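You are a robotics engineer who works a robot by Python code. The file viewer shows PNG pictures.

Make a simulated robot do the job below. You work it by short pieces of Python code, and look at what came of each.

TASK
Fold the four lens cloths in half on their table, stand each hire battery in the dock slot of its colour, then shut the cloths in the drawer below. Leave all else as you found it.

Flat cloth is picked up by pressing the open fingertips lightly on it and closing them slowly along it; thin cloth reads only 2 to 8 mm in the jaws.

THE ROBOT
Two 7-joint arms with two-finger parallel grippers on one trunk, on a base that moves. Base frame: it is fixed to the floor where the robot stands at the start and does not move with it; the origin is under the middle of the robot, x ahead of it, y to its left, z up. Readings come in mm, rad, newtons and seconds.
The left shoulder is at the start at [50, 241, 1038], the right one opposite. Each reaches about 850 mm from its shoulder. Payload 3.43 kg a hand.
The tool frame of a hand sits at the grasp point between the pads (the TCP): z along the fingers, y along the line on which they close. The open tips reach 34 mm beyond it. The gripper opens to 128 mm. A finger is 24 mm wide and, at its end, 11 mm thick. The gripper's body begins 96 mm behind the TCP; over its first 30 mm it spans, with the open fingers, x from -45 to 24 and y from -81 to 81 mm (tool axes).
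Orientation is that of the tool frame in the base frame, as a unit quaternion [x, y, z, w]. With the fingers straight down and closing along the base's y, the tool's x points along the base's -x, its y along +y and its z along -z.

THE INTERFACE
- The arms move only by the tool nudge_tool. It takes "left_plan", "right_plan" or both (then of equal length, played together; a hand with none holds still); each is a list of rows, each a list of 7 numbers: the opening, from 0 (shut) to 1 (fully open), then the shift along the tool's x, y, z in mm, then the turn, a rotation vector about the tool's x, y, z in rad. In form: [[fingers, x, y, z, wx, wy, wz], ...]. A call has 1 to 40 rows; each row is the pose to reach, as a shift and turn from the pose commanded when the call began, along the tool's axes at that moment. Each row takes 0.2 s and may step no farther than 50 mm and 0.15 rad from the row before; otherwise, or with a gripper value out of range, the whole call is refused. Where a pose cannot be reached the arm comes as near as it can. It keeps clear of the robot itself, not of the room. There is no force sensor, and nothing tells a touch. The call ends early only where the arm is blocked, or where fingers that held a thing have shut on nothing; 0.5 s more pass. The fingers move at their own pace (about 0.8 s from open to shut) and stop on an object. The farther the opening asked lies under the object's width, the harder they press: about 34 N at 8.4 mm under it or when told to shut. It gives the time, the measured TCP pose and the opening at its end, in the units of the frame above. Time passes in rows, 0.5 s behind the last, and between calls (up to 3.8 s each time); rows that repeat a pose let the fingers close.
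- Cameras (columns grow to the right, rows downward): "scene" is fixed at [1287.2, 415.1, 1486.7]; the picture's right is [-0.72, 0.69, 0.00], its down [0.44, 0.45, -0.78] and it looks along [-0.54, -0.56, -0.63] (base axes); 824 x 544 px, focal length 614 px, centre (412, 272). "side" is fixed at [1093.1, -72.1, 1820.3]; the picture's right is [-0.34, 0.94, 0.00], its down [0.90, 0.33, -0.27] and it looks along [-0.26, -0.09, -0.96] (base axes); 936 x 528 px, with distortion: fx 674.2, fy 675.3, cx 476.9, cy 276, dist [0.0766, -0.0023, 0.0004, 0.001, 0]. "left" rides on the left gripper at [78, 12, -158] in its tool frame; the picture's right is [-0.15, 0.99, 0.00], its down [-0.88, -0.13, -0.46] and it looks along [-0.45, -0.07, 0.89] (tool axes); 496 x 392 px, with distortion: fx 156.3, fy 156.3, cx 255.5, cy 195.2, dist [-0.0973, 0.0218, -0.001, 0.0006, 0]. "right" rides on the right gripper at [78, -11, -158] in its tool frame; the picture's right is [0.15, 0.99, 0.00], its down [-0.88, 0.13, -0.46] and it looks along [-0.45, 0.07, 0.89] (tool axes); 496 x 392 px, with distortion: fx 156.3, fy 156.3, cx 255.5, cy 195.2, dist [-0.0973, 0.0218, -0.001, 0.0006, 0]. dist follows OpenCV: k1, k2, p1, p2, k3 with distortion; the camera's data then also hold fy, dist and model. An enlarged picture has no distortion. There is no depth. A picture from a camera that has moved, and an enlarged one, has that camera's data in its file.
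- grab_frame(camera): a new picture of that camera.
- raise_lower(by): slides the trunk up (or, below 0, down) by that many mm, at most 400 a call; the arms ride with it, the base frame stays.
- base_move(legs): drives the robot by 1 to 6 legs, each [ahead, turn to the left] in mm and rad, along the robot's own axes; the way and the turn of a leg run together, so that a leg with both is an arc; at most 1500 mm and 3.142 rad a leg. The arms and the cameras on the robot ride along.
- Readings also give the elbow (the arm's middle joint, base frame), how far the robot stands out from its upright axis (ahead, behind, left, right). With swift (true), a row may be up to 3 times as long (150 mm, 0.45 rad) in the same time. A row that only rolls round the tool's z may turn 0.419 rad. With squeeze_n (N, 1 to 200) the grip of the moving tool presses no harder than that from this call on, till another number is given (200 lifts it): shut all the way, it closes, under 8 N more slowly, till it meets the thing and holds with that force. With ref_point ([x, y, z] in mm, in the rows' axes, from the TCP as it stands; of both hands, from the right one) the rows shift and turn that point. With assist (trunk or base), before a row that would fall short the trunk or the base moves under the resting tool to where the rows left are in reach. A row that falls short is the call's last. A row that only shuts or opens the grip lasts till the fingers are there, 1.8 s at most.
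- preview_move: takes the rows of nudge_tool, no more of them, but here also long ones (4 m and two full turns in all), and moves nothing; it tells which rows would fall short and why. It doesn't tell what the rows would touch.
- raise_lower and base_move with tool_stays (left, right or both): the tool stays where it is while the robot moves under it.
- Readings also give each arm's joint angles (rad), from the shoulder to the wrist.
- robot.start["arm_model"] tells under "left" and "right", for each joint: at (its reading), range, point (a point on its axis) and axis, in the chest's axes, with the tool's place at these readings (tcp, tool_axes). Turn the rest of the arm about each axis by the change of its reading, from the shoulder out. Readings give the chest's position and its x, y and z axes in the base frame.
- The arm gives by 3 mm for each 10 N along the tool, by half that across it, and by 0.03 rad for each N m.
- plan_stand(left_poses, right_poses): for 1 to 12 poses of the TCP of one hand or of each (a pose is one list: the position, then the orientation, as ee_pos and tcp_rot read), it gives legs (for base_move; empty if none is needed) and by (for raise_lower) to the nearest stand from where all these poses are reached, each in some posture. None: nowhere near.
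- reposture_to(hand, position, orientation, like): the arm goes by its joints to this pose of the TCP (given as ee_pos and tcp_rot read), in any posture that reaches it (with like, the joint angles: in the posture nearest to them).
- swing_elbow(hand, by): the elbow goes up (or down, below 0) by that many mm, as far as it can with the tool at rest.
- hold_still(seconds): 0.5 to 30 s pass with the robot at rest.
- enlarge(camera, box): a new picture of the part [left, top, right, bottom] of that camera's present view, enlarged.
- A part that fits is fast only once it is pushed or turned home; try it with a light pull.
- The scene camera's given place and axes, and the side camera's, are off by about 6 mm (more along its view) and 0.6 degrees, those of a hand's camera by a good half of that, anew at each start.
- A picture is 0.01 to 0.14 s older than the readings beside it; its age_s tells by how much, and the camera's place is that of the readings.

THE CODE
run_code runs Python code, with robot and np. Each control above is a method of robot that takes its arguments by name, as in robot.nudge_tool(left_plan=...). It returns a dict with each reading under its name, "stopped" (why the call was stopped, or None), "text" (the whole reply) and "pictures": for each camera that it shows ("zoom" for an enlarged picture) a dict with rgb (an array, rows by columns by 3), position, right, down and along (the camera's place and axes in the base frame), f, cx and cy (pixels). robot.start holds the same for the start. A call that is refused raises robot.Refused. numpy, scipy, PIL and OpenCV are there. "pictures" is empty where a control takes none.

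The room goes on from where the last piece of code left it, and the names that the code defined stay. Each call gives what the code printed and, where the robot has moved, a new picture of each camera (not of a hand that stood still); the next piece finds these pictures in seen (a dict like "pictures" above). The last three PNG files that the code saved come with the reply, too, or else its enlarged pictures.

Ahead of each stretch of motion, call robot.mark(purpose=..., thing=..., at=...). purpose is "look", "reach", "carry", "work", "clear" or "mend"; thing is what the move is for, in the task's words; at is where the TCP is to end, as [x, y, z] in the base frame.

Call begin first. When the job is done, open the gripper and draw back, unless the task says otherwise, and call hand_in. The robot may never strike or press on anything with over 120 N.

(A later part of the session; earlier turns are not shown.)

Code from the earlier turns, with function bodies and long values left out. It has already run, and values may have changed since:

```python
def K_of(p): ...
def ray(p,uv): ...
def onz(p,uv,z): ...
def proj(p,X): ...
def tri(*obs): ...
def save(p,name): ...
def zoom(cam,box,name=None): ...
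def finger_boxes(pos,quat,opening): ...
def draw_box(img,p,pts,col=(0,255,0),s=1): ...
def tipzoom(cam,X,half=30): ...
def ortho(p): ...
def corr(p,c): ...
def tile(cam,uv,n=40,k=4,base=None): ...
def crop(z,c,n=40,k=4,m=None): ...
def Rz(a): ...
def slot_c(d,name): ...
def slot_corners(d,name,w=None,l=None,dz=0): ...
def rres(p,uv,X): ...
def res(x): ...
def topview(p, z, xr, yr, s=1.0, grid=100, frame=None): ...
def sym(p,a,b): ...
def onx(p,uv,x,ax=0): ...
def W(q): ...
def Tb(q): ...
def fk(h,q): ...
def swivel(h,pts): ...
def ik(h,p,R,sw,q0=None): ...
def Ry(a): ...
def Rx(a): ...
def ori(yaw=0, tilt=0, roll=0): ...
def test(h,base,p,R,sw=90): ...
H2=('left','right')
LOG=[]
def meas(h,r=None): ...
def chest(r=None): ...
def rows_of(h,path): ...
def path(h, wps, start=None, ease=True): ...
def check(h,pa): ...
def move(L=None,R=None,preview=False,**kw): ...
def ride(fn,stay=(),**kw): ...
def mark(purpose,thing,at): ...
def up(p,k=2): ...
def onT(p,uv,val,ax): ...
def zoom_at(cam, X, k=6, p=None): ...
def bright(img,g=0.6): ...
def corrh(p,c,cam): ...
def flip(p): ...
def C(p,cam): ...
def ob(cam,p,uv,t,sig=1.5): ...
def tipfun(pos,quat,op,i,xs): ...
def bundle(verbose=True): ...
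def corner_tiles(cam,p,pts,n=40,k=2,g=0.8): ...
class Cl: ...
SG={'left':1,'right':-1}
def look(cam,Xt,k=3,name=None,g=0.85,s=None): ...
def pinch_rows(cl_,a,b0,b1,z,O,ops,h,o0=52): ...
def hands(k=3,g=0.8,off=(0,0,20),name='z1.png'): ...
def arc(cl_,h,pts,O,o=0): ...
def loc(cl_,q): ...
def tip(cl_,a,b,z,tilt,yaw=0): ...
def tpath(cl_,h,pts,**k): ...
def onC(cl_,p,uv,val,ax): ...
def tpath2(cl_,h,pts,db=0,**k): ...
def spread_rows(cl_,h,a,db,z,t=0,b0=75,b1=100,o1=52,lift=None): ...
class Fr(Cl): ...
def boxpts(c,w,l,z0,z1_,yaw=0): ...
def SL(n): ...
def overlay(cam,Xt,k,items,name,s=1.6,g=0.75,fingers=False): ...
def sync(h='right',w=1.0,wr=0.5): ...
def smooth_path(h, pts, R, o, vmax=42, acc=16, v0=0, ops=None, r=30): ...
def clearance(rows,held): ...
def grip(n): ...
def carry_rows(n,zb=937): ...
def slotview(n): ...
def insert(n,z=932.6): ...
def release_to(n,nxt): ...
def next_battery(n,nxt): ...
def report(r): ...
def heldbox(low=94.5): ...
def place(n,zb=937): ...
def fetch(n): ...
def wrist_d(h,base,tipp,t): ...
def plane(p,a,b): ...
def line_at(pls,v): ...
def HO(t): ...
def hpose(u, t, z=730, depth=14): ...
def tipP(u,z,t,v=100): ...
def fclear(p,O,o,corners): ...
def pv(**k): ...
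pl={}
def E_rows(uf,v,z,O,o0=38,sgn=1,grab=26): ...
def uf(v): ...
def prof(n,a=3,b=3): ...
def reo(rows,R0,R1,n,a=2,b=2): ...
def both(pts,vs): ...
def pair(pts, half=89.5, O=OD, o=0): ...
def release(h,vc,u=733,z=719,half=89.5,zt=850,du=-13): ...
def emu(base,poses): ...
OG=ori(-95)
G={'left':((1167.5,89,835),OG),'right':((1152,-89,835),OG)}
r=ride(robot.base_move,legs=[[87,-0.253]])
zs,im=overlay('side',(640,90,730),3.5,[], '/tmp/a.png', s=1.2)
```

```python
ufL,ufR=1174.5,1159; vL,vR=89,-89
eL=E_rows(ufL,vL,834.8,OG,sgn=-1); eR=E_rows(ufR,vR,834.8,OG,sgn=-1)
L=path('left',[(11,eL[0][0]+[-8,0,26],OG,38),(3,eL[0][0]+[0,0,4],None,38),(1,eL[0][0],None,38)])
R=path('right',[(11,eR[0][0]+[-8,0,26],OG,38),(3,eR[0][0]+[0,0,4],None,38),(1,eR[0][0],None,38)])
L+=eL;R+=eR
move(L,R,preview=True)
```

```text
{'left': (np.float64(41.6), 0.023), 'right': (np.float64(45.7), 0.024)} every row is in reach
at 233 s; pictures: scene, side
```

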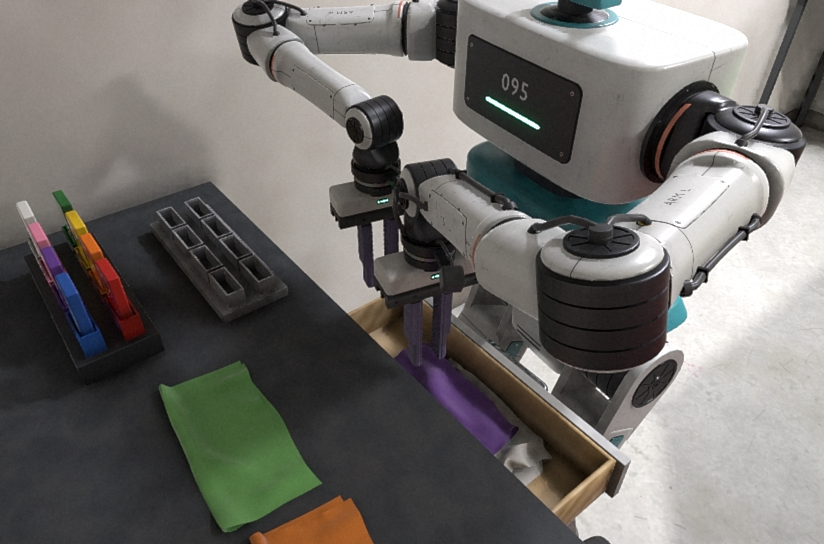

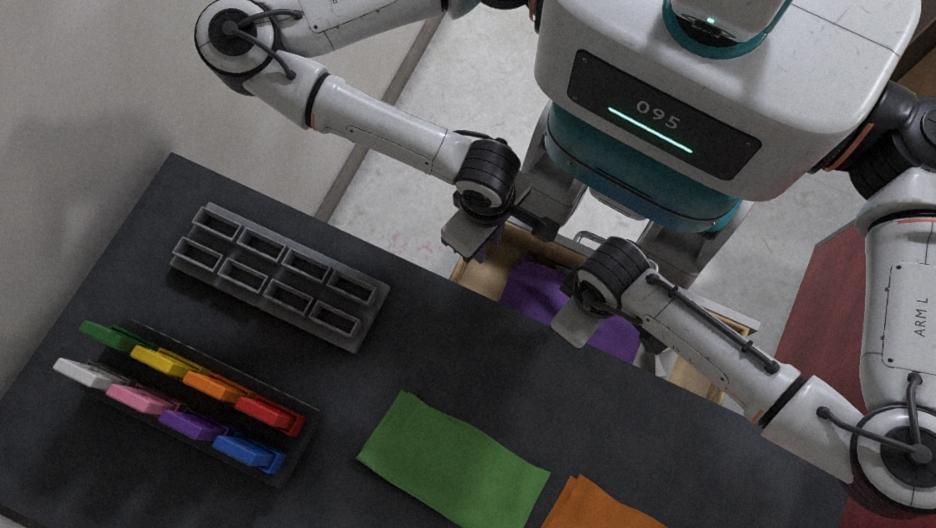

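```python
zr=C(zoom_at('right',W((1110,0,802)),2.2),'right'); zl=C(zoom_at('left',W((1110,0,802)),2.2),'left')
save(np.vstack([bright(topview(zr,802,(1020,1210),(-150,160),2.2,20,W),0.7),bright(topview(zl,802,(1020,1210),(-150,160),2.2,20,W),0.7)]),'/tmp/a.png')
```

```text
at 233 s; pictures: a.png
```

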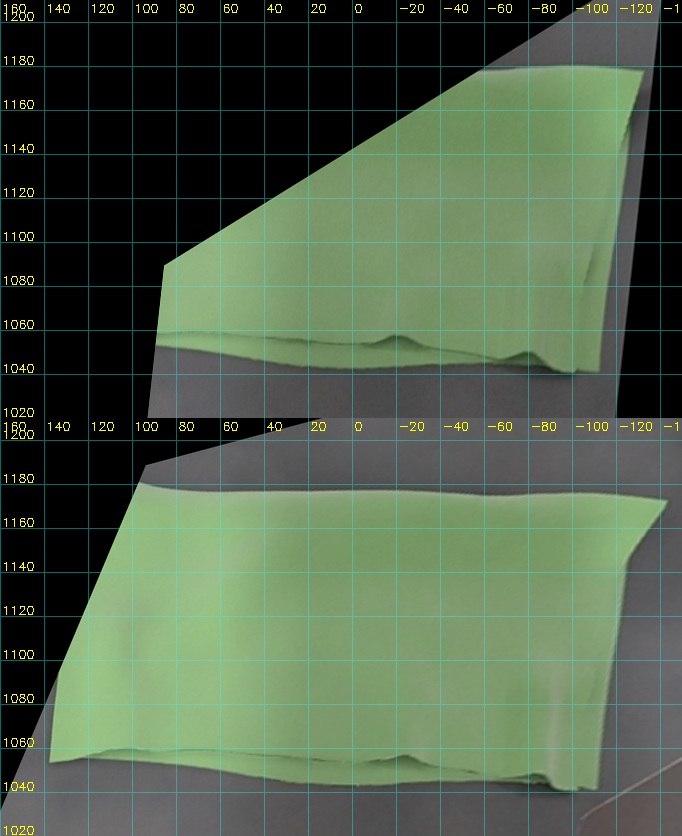

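```python
mark('reach','green lens cloth',eR[-1][0])
r=move(L,R)
z=hands(3,0.8,(0,0,25),'/tmp/z1.png')
```

```text
L [1150.5   89.1  836.2] d [0.5 0.1 1.4] rot [-3. -5. -6.] open 7.2 elbow [ 934.  287. 1141.] t 238.0
R [1135.1  -88.5  835.9] d [0.6 0.5 1.1] rot [-4.  2. -0.] open 2.3 elbow [ 874. -229. 1127.] t 238.0
chest [ 548.6   72.4 1172.3] hd -6.35 out [670.0, 280.0, 330.0, 330.0]
at 238 s; pictures: scene, right, left, side, z1.png
```

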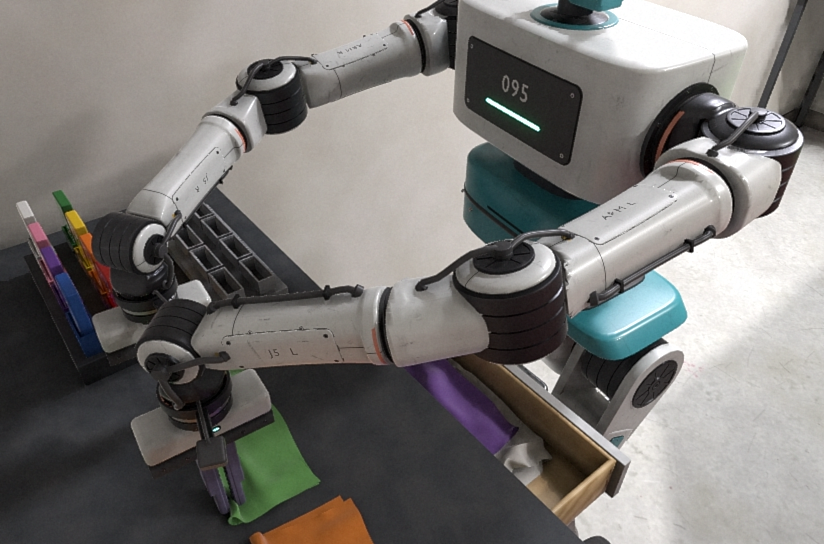

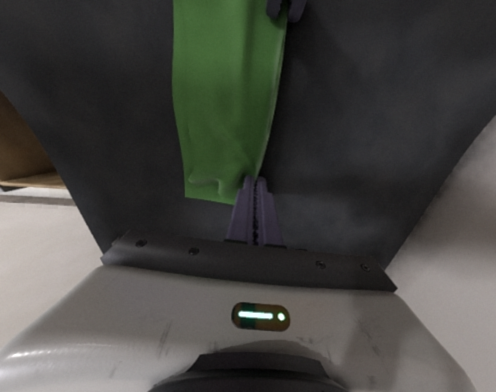

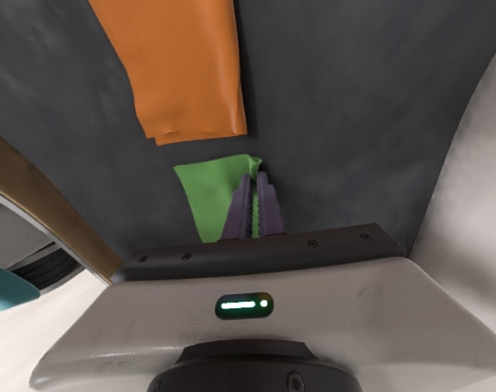

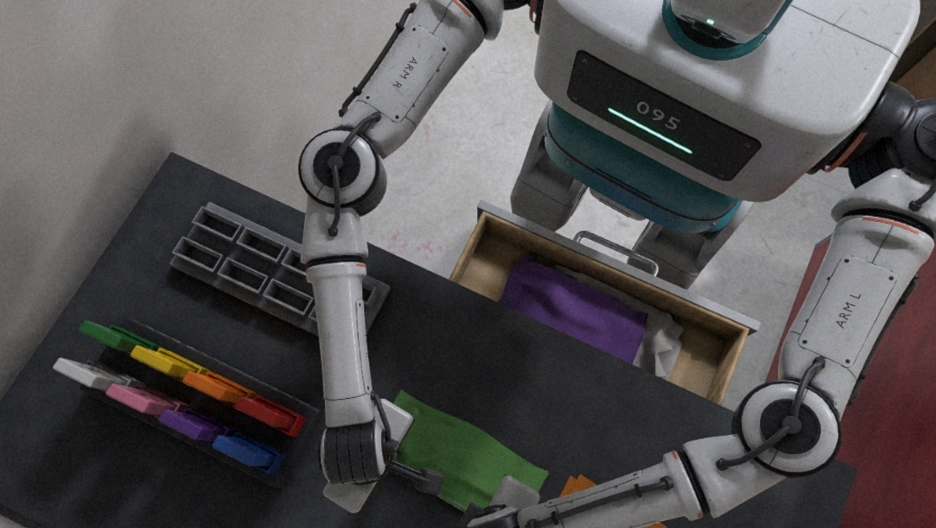

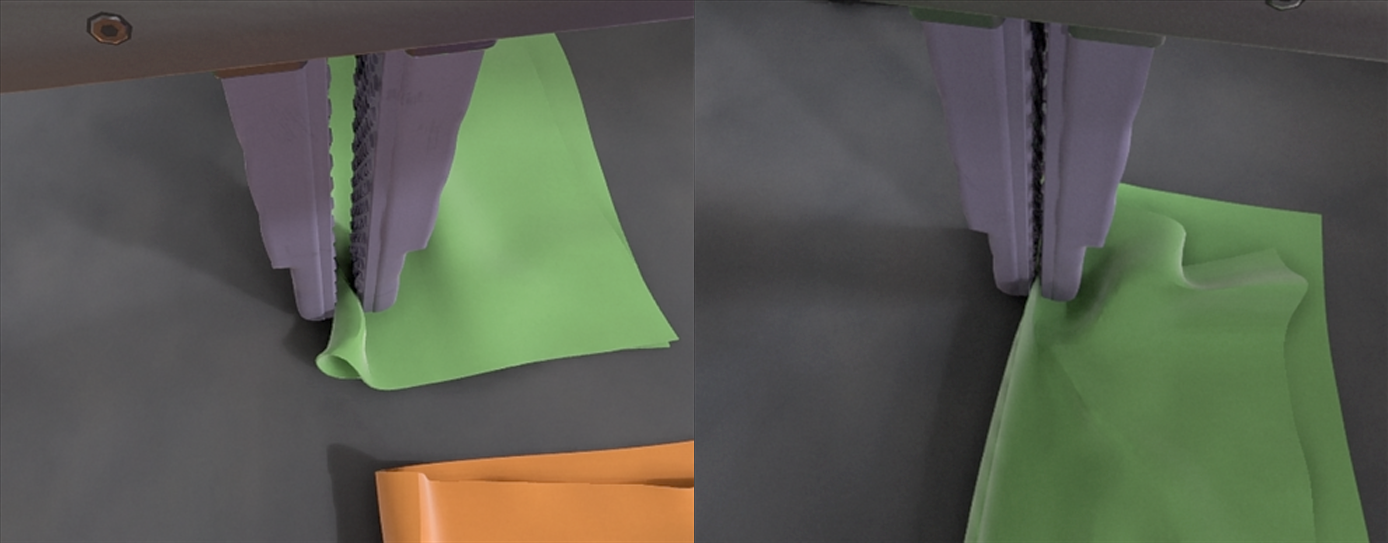

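```python
def pairT(pts,half=89,o=0,start=None,yaw=-90):
    # pts: (n,u,v_centre,z_tip,tilt,skew[,open])
    out=[]
    for h in H2:
        w=[]
        for q in pts:
            n,u,vc,z,t,sk=q[:6]; O=Ry(-np.radians(t))@ori(yaw-np.degrees(np.arctan2(sk,half)))
            w.append((n,np.array([u+SG[h]*sk,vc+SG[h]*half,z])-34*O[:,2],O,q[6] if len(q)>6 else o))
        out.append(path(h,w,start=start[h] if start else None))
    return out
def shifted(rows,du): return [(p+[du,0,0],O,o) for p,O,o in rows]
for du,t0,t1 in((0,-10,14),(0,-5,12),(25,0,14),(50,0,14),(50,0,22)):
    L,R=pairT([(3,1135,0,840,0,7),(3,1100,5,910,0,6),(9,762+du,70,915,t0,0),(3,762+du,70,825,t0,0),(6,835+du,70,728,t1,0)])
    print(du,t0,t1,pv(left=L,right=R))
```

```text
0 -10 14 every row is in reach
0 -5 12 left hand would fall short: row 15, 16, 17 (row 15: joint 4 at its end (1 is at the shoulder); short by 11.0 mm and 0.0 rad; another posture of the arm reaches the last pose; with assist the robot looks for a place from which the 
25 0 14 left hand would fall short: row 15, 16, 17 (row 15: joint 4 at its end (1 is at the shoulder); short by 9.0 mm and 0.0 rad; another posture of the arm reaches the last pose; with assist the robot looks for a place from which the r
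50 0 14 every row is in reach
50 0 22 every row is in reach
at 238 s; pictures: scene, side
```

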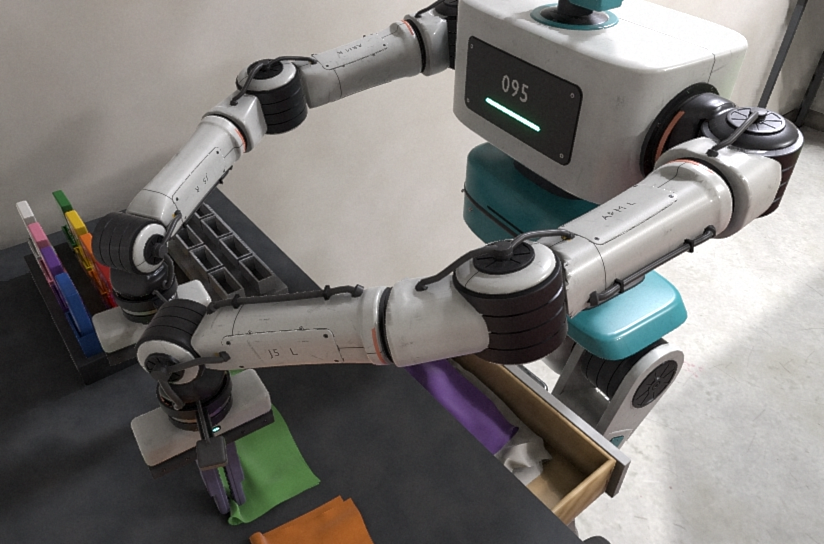

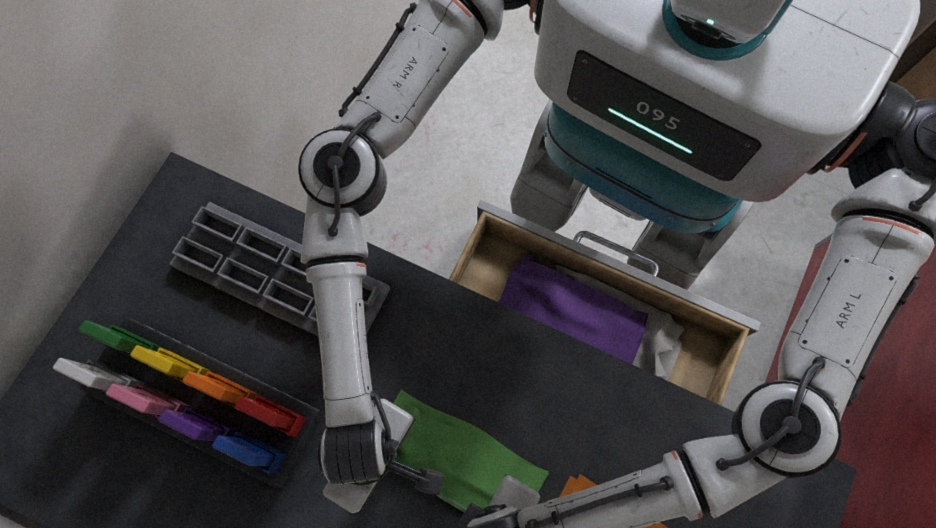

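```python
L,R=pairT([(3,1134,0,838,0,7.5),(3,1098,5,905,0,6.5),(9,830,63,918,0,0)])
move(L,R,preview=True)
mark('carry','green lens cloth',(826,-19,760))
r=move(L,R)
if not r['stopped'] and min(r['left_opening'],r['right_opening'])>1.2:
    r=ride(robot.base_move,legs=[[-65,0]])
    for h in H2: sync(h,1,1)
z=hands(2.2,0.8,(0,0,70),'/tmp/z1.png')
z2,im=overlay('scene',(770,70,820),2.6,[], '/tmp/b.png', s=1.2)
zs,im=overlay('side',(760,70,800),3.5,[], '/tmp/a.png', s=1.2)
```

```text
{'left': (np.float64(42.7), 0.011), 'right': (np.float64(40.7), 0.011)} every row is in reach
L [830.  152.8 952.1] d [0.  0.8 0.1] rot [-3.  0. -1.] open 2.0 elbow [ 898.  442. 1237.] t 241.6
R [830.  -25.6 952.1] d [-0.   0.4  0.1] rot [0. 6. 5.] open 2.3 elbow [ 840. -327. 1204.] t 241.6
chest [ 548.9   72.5 1174.4] hd -6.36 out [390.0, 280.0, 470.0, 420.0]
L [766.2 159.4 952. ] d [0.2 0.4 0.1] rot [-3. -0. -1.] open 2.0 elbow [ 834.  448. 1237.] t 243.2
R [766.4 -18.7 951.8] d [ 0.4  0.3 -0.1] rot [-0. -0. -4.] open 2.3 elbow [ 777. -319. 1204.] t 243.2
chest [ 485.    79.4 1174.4] hd -6.36 out [390.0, 280.0, 470.0, 420.0]
at 246 s; pictures: scene, right, left, side, z1.png, b.png, a.png
```

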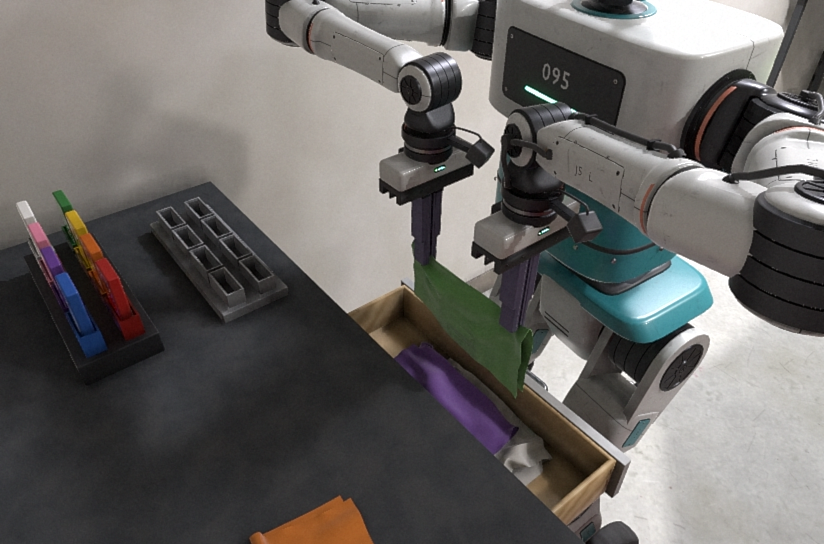

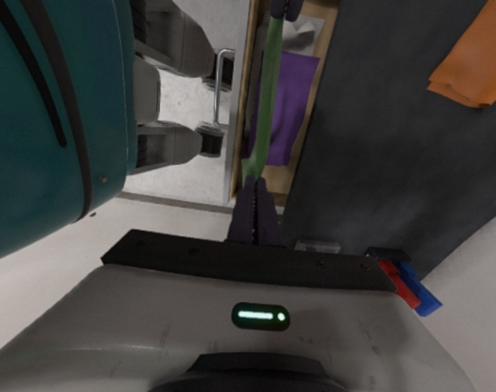

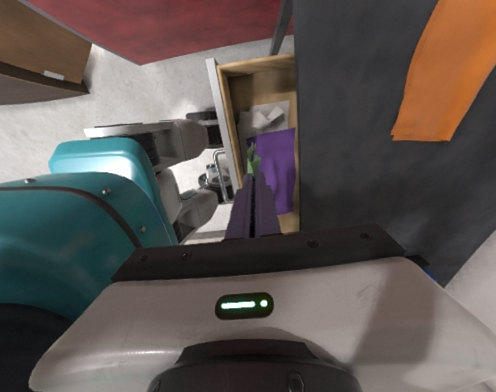

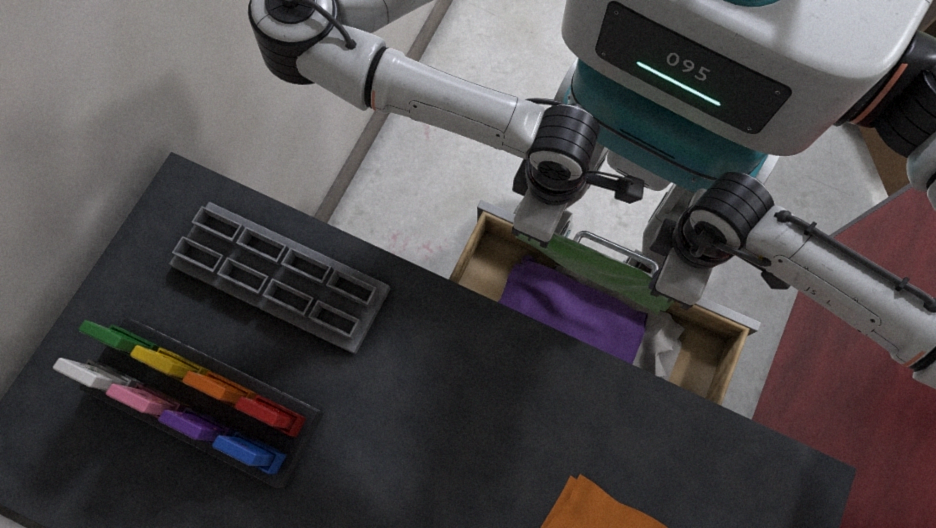

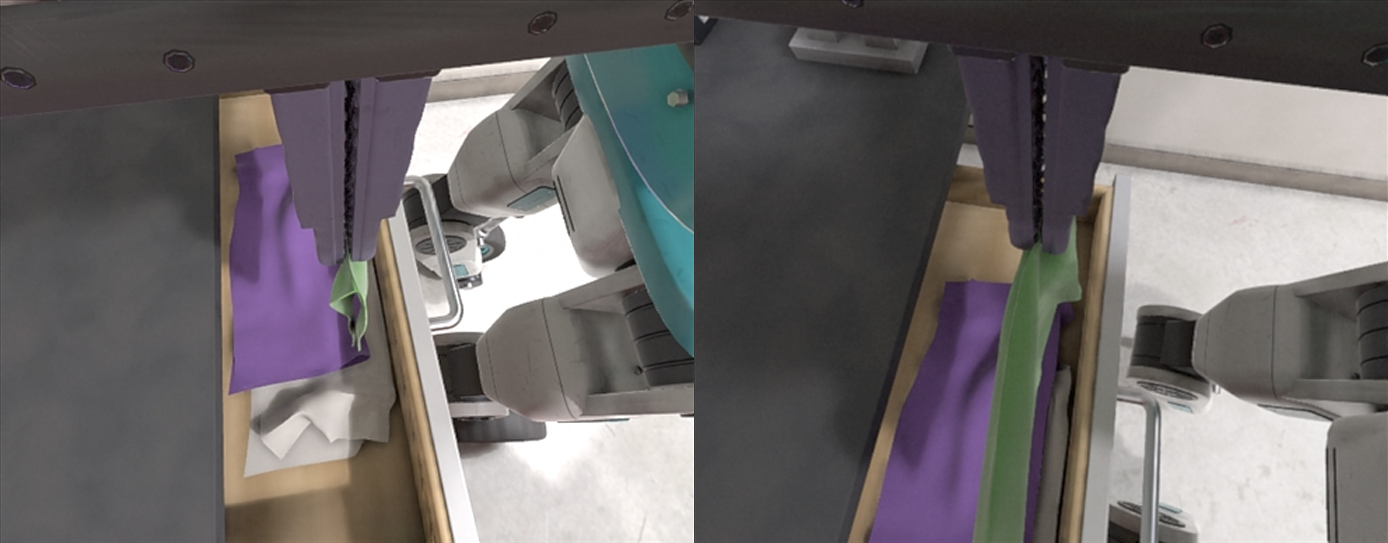

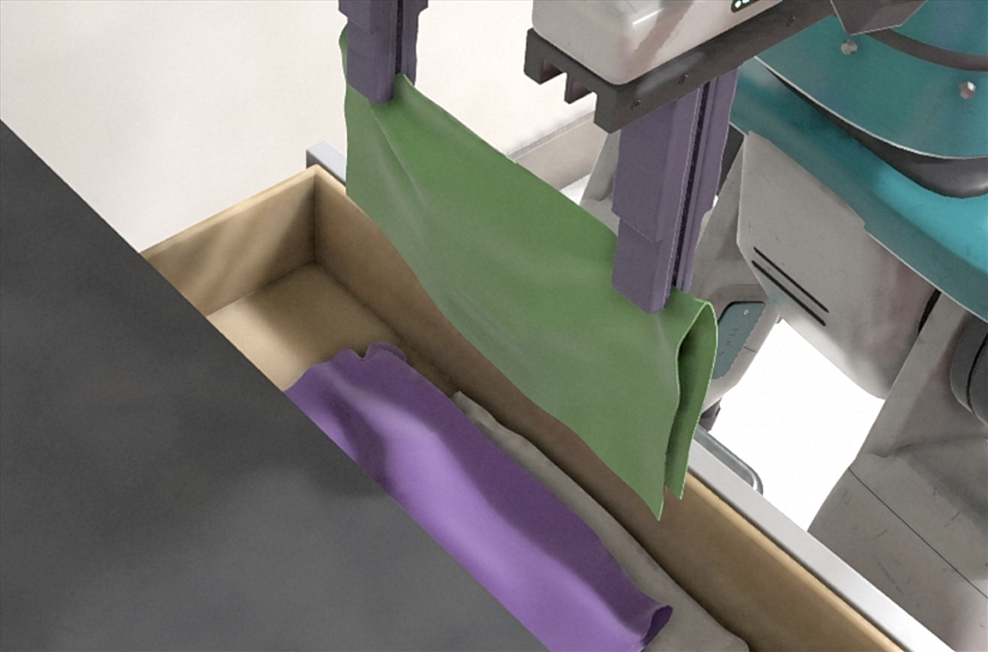

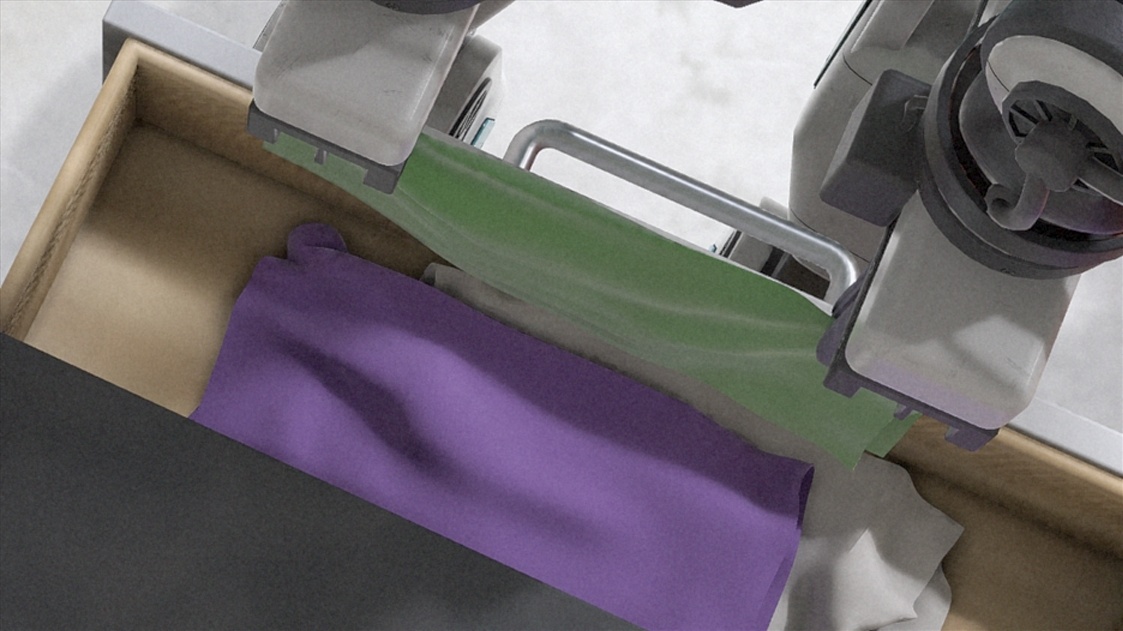

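```python
for a,b in(((659,519),(853,469)),((681,499),(886,455)),((347,195),(264,148))):
    X,e=tri((z2,a),(zs,b)); print(Tb(X),e)
X,e=tri((z2,(668,607)),(zs,(812,466))); print('purple loop',Tb(X),e)
X,e=tri((z2,(314,168)),(zs,(133,42))); print('drawer corner',Tb(X),e)
X,e=tri((z2,(316,262)),(zs,(135,122))); print('floor corner',Tb(X),e)
```

```text
[770.8 189.6 802.6] [1.2, 1.2]
[766.1 196.  818.9] [1.3, 1.3]
[754.1 -56.5 817.1] [0.6, 0.6]
purple loop [749.4 187.2 718.6] [0.6, 0.6]
drawer corner [ 721.3 -126.2  772.5] [1.2, 1.2]
floor corner [ 727.7 -119.7  706.7] [1.1, 1.1]
at 246 s; pictures: none, as the robot has not moved
```

```python
def lay_in(vc,zend=722,u0=750,half=89):
    L,R=pairT([(3,u0,vc,856,0,0),(1,u0+6,vc,830,1,0),(1,u0+24,vc,803,5,0),(3,826,vc,743,15,0),(2,842,vc,zend,19,0)],half=half)
    st={h:[x[-1][0],x[-1][1],0] for h,x in(('left',L),('right',R))}
    L2,R2=pairT([(1,842,vc,zend,19,0,16),(1,842,vc,zend,19,0,16),(1,843,vc,zend+6,19,0,16),(1,838,vc,zend+24,18,0,16),(2,822,vc,800,10,0,16),(3,822,vc,850,0,0,24)],half=half,start=st)
    return L,R,L2,R2
L,R,L2,R2=lay_in(70)
print([fclear(p,O,max(o,3),[(857,777),(857,800)]) for p,O,o in L+L2])
print([tuple((p+34*O[:,2]).round(0)[[0,2]].astype(int).tolist()) for p,O,o in L+L2])
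move(L+L2,R+R2,preview=True)
```

```text
[np.float64(135.2), np.float64(122.3), np.float64(109.8), np.float64(93.5), np.float64(70.7), np.float64(51.9), np.float64(34.5), np.float64(23.2), np.float64(14.9), np.float64(13.1), np.float64(6.6), np.float64(6.6), np.float64(3.7), np.float64(8.7), np.float64(9.5), np.float64(16.6), np.float64(29.0), np.float64(44.4), np.float64(51.4)]
[(762, 907), (754, 883), (750, 856), (756, 830), (774, 803), (793, 780), (812, 759), (826, 743), (837, 729), (842, 722), (842, 722), (842, 722), (843, 728), (838, 746), (829, 773), (822, 800), (821, 822), (822, 842), (822, 850)]
{'left': (np.float64(31.3), 0.079), 'right': (np.float64(31.3), 0.079)} every row is in reach
at 246 s; pictures: scene, side
```

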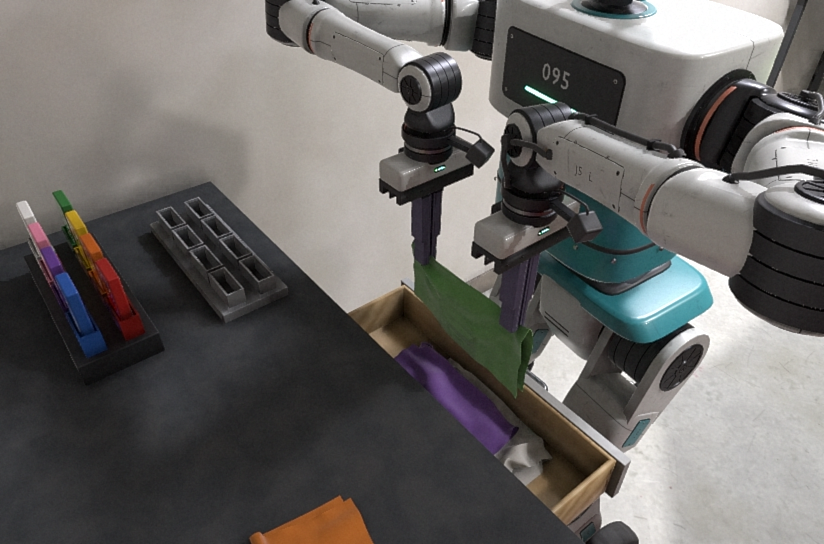

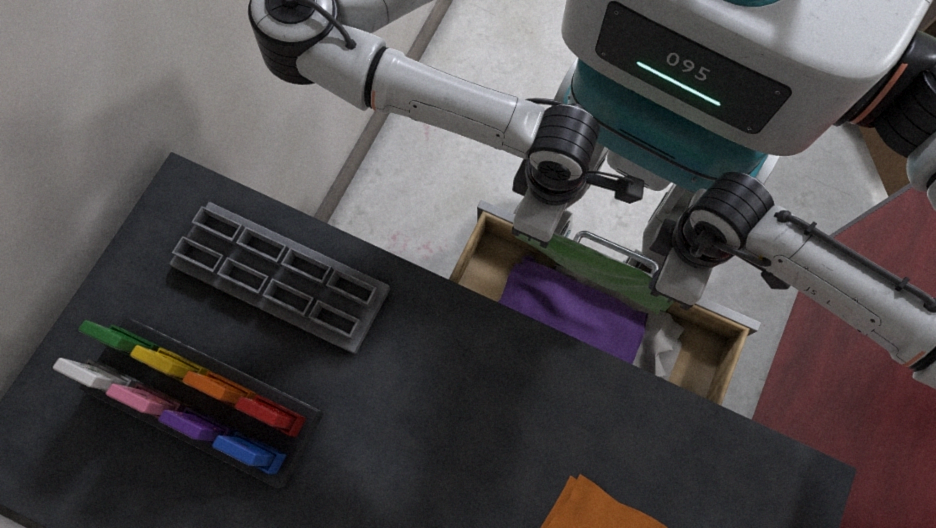

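```python
def lay_in(vc,zend=722,u0=750,half=89):
    L,R=pairT([(3,u0,vc,856,0,0),(1,u0+6,vc,830,1,0),(1,u0+24,vc,803,5,0),(3,826,vc,743,16,0),(2,842,vc,zend,20,0)],half=half)
    st={h:[x[-1][0],x[-1][1],0] for h,x in(('left',L),('right',R))}
    L2,R2=pairT([(1,842,vc,zend,20,0,16),(1,841.5,vc,zend+7,20,0,16),(1,836,vc,zend+25,19,0,16),(2,820,vc,800,10,0,16),(3,822,vc,850,0,0,24)],half=half,start=st)
    return L,R,L2,R2
L,R,L2,R2=lay_in(70)
print(min([fclear(p,O,max(o,3),[(857,777),(857,800)]) for p,O,o in L+L2]))
r=move(L,R)
z=hands(2.2,0.7,(0,-30,34),'/tmp/z1.png')
z2,im=overlay('scene',(790,70,730),3,[], '/tmp/b.png', s=1.2)
```

```text
5.5
L [829.8 158.6 754.6] d [-0.5 -0.4  0.7] rot [ 0. -1. -1.] open 2.0 elbow [ 852.  405. 1116.] t 248.1
R [829.8 -18.8 754.2] d [-0.6  0.2  0.3] rot [-1.  1. -3.] open 2.3 elbow [ 777. -295. 1091.] t 248.1
chest [ 484.3   79.5 1173.8] hd -6.36 out [400.0, 280.0, 430.0, 410.0]
at 248 s; pictures: scene, right, left, side, z1.png, b.png
```

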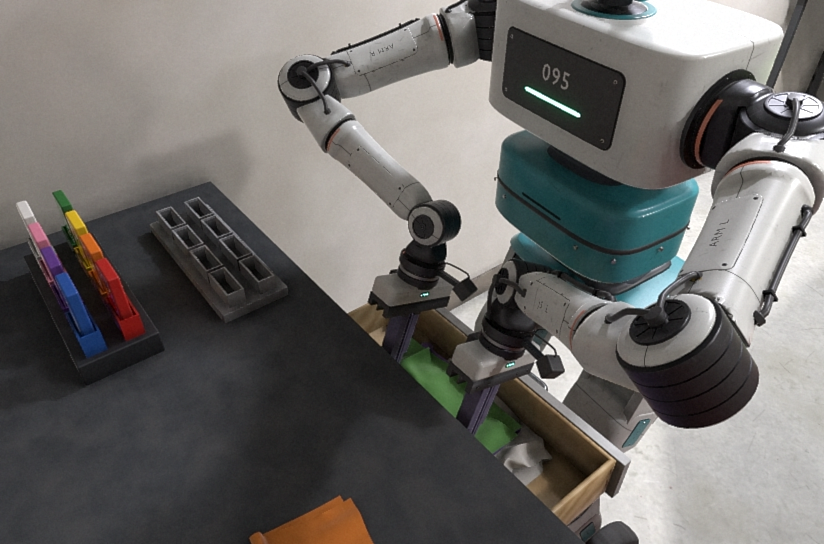

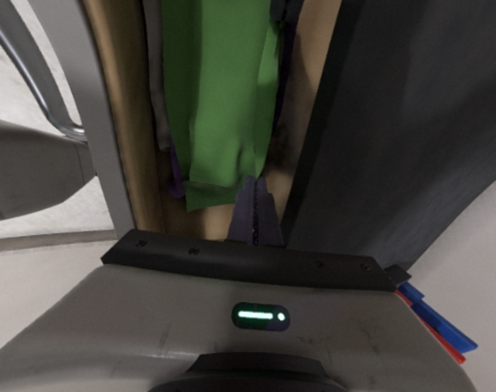

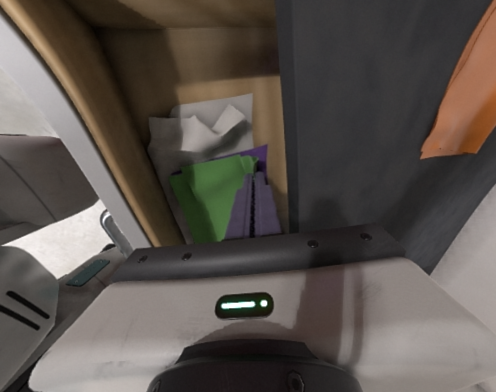

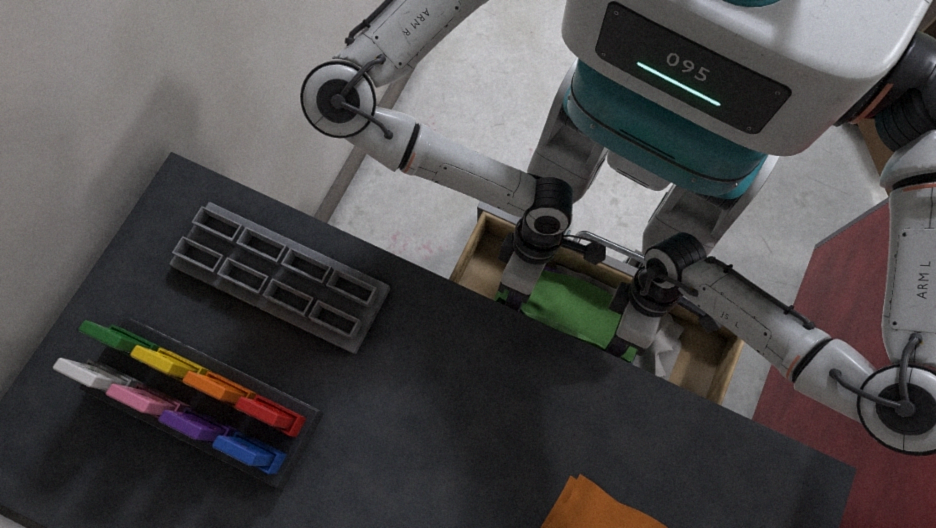

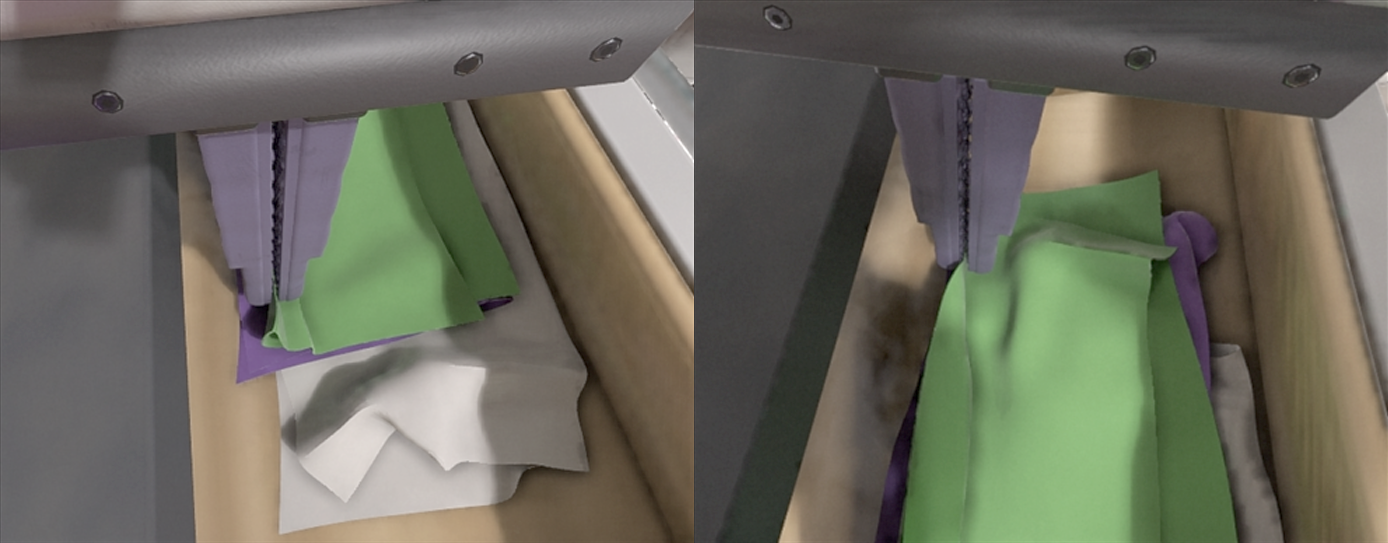

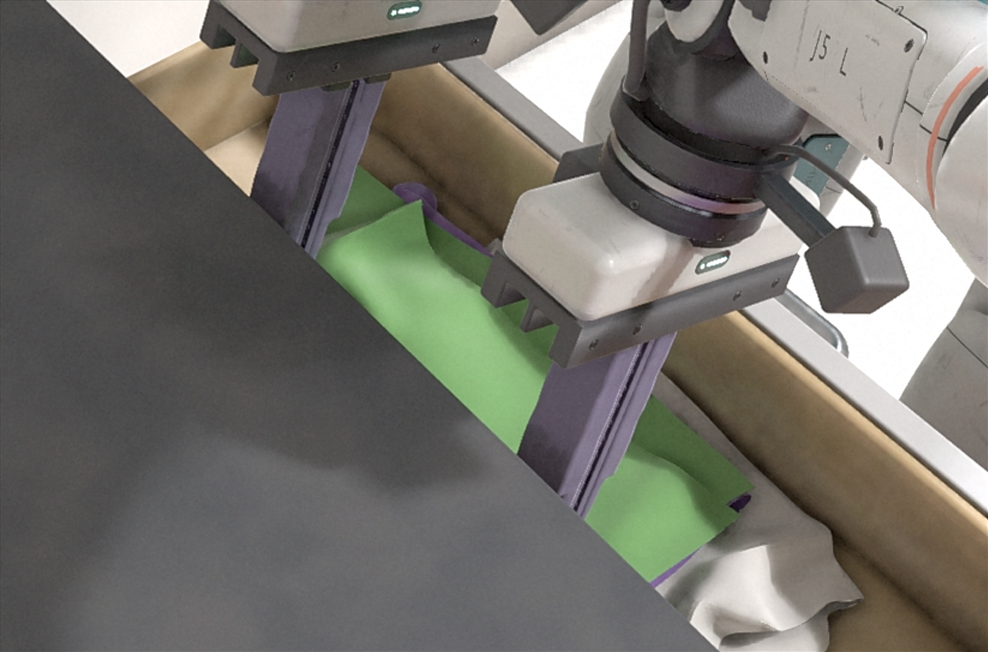

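```python
mark('clear','green lens cloth',R2[-1][0])
r=move(L2,R2)
z=hands(2.6,0.7,(0,-10,150),'/tmp/z1.png')
z2,im=overlay('scene',(790,70,730),3,[], '/tmp/b.png', s=1.2)
zs=C(zoom_at('side',W((1080,220,802)),4),'side'); zc=C(zoom_at('scene',W((1110,200,802)),4),'scene'); zl=C(zoom_at('left',W((1120,270,802)),2),'left')
save(np.vstack([bright(topview(q,804,(1020,1210),(130,430),2.2,20,W),0.7) for q in(zc,zl)]),'/tmp/a.png')
```

```text
L [821.4 159.  884.1] d [-0.6  0.   0.1] rot [-3.  0.  3.] open 25.2 elbow [ 840.  448. 1203.] t 250.8
R [821.1 -18.9 884.4] d [-0.9  0.1  0.4] rot [ 4. -2. -1.] open 24.1 elbow [ 781. -312. 1170.] t 250.8
chest [ 484.4   79.6 1173.8] hd -6.36 out [410.0, 280.0, 470.0, 420.0]
at 251 s; pictures: scene, right, left, side, z1.png, b.png, a.png
```

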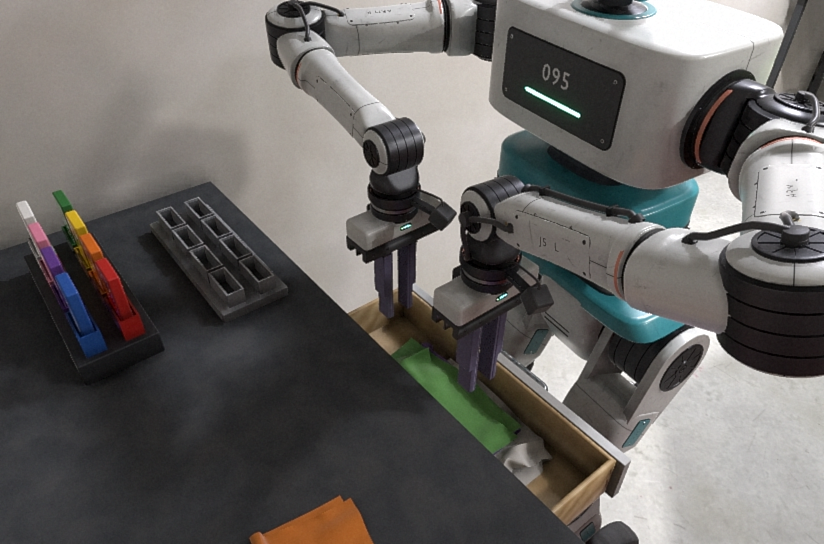

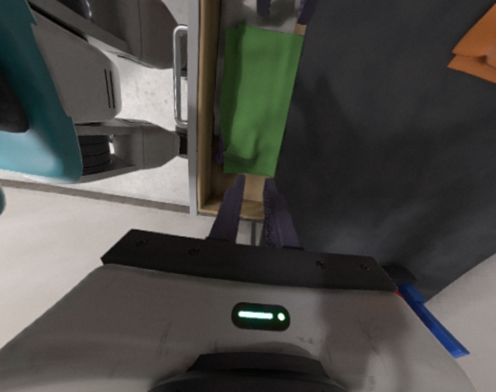

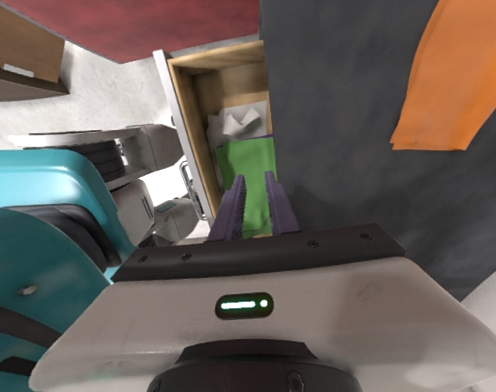

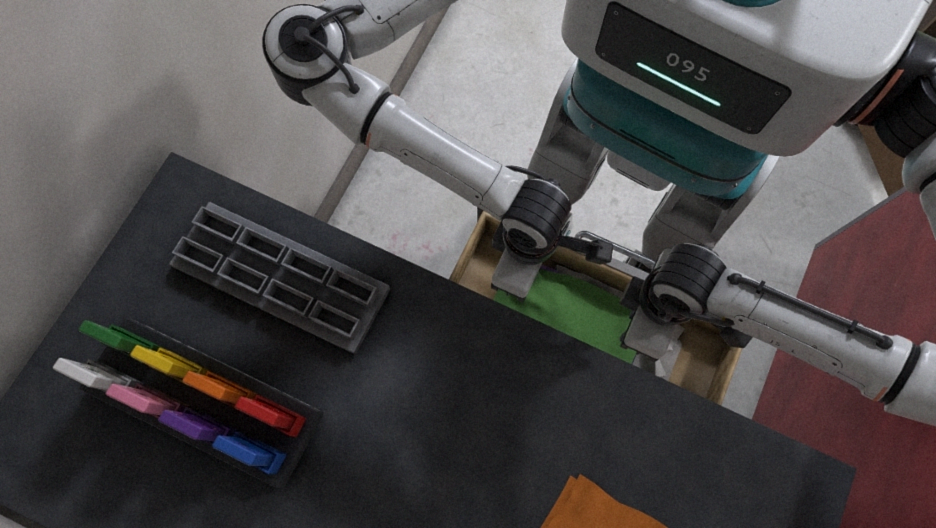

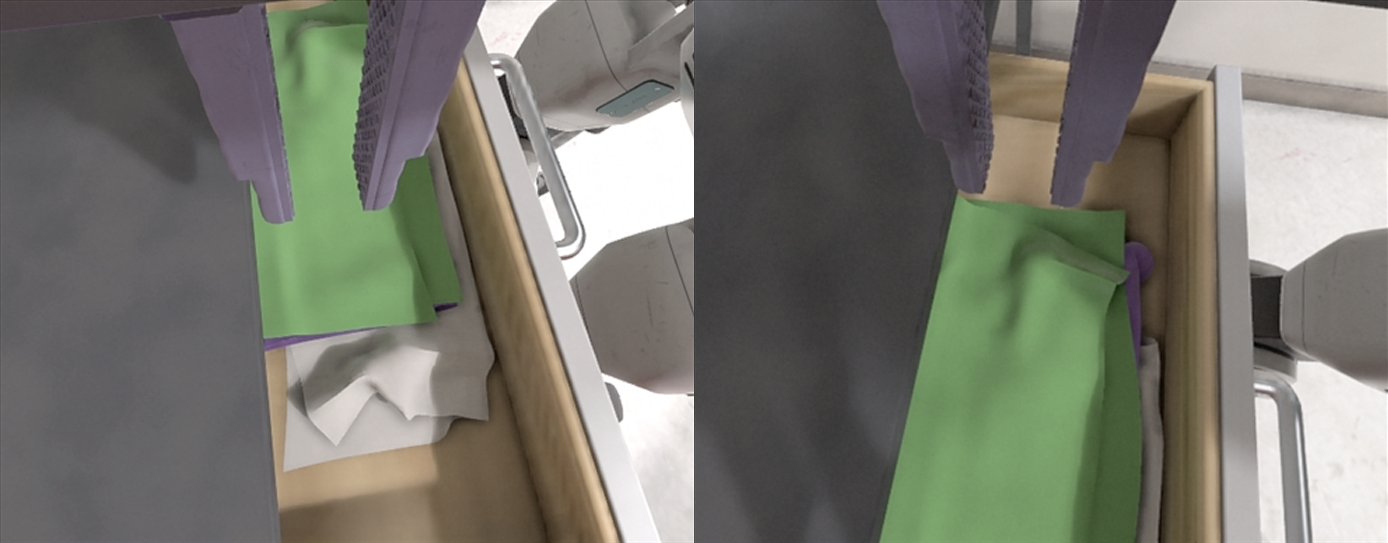

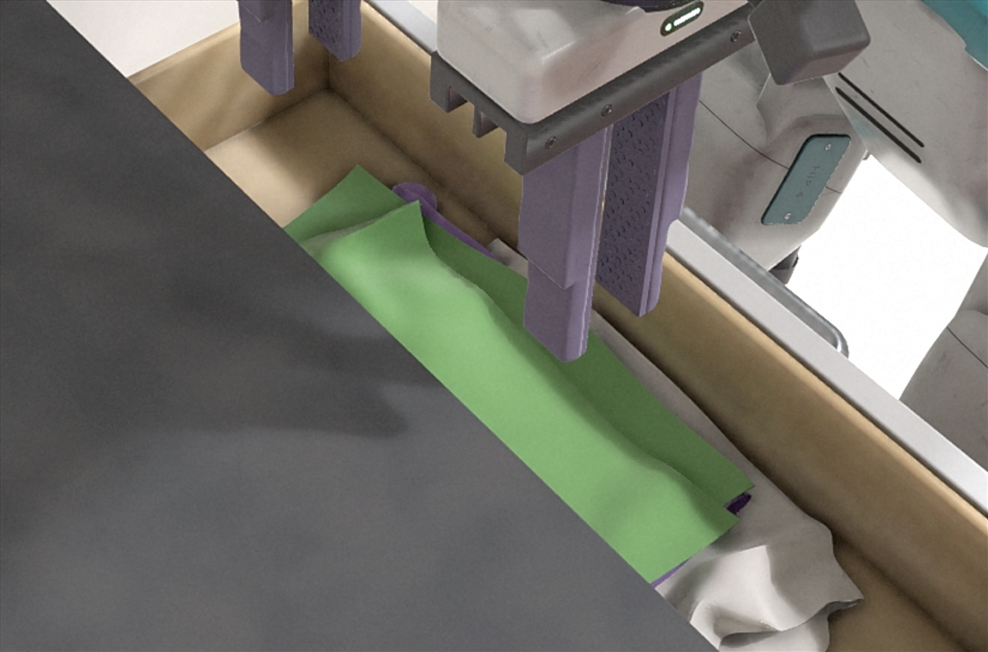

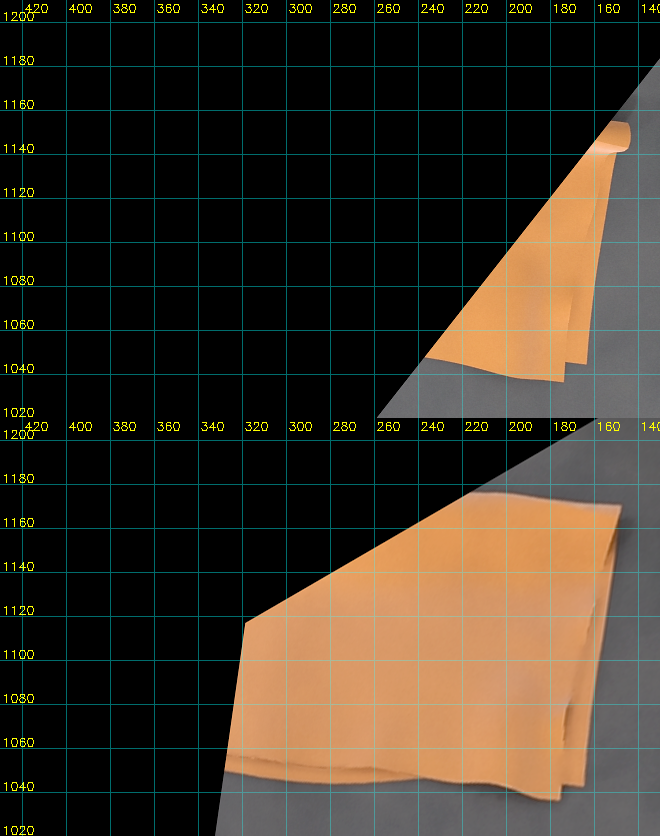

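```python
for i,q in enumerate(LOG[-8:]): print(i-8,q['time_s'],list(q['pictures']))
q=[q for q in LOG if abs(q['time_s']-238.0)<0.2][0]
pl=C(q['pictures']['left'],'left')
save(bright(topview(pl,805,(1020,1220),(120,430),2.8,20,W),0.7),'/tmp/a.png')
```

```text
-8 221.3 []
-7 228.2 []
-6 233.2 []
-5 238.0 []
-4 241.6 []
-3 243.2 []
-2 248.1 []
-1 250.8 []
Traceback (most recent call last):
  File "code109", line 3, in <module>
    pl=C(q['pictures']['left'],'left')
         ~~~~~~~~~~~~~^^^^^^^^
KeyError: 'left'
at 251 s; pictures: none, as the robot has not moved
```

```python
for lean,t in((10,2),(10,0),(8,2)):
    OO=Ry(-np.radians(t))@ori(-95); ORr=Rx(np.radians(lean))@OO
    Oo={'left':(np.array((1169,352,801))-34*OO[:,2],OO),'right':(np.array((1152,172,803))-34*ORr[:,2],ORr)}
    emu((542,79.5,6,1174),Oo)
mark('reach','orange lens cloth',(1133,170,835))
r=ride(robot.base_move,legs=[[58,0.214]])
for h in H2: sync(h,1,1)
zs,im=overlay('side',(700,120,750),3.0,[], '/tmp/b.png', s=1.2)
pl=C(robot.grab_frame(camera='left')['pictures']['left'],'left'); pr=C(robot.grab_frame(camera='right')['pictures']['right'],'right')
save(np.vstack([bright(topview(q,805,(1020,1220),(120,430),2.2,20,W),0.7) for q in(pl,pr)]),'/tmp/a.png')
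```

```text
left 603 right 605 (542, 79.5, 6, 1174) every row is in reach
left 612 right 613 (542, 79.5, 6, 1174) every row is in reach
left 603 right 609 (542, 79.5, 6, 1174) every row is in reach
L [854.5 229.8 884.1] d [-0.4 -0.1  0.3] rot [-3. -0.  2.] open 25.2 elbow [ 810.  515. 1203.] t 252.2
R [892.6  56.  884.1] d [-0.8 -0.1  0.3] rot [-0.  3. -0.] open 24.1 elbow [ 916. -240. 1170.] t 252.2
chest [ 542.5   79.2 1173.7] hd 6.15 out [410.0, 280.0, 470.0, 420.0]
at 252 s; pictures: scene, right, left, side, b.png, a.png
```

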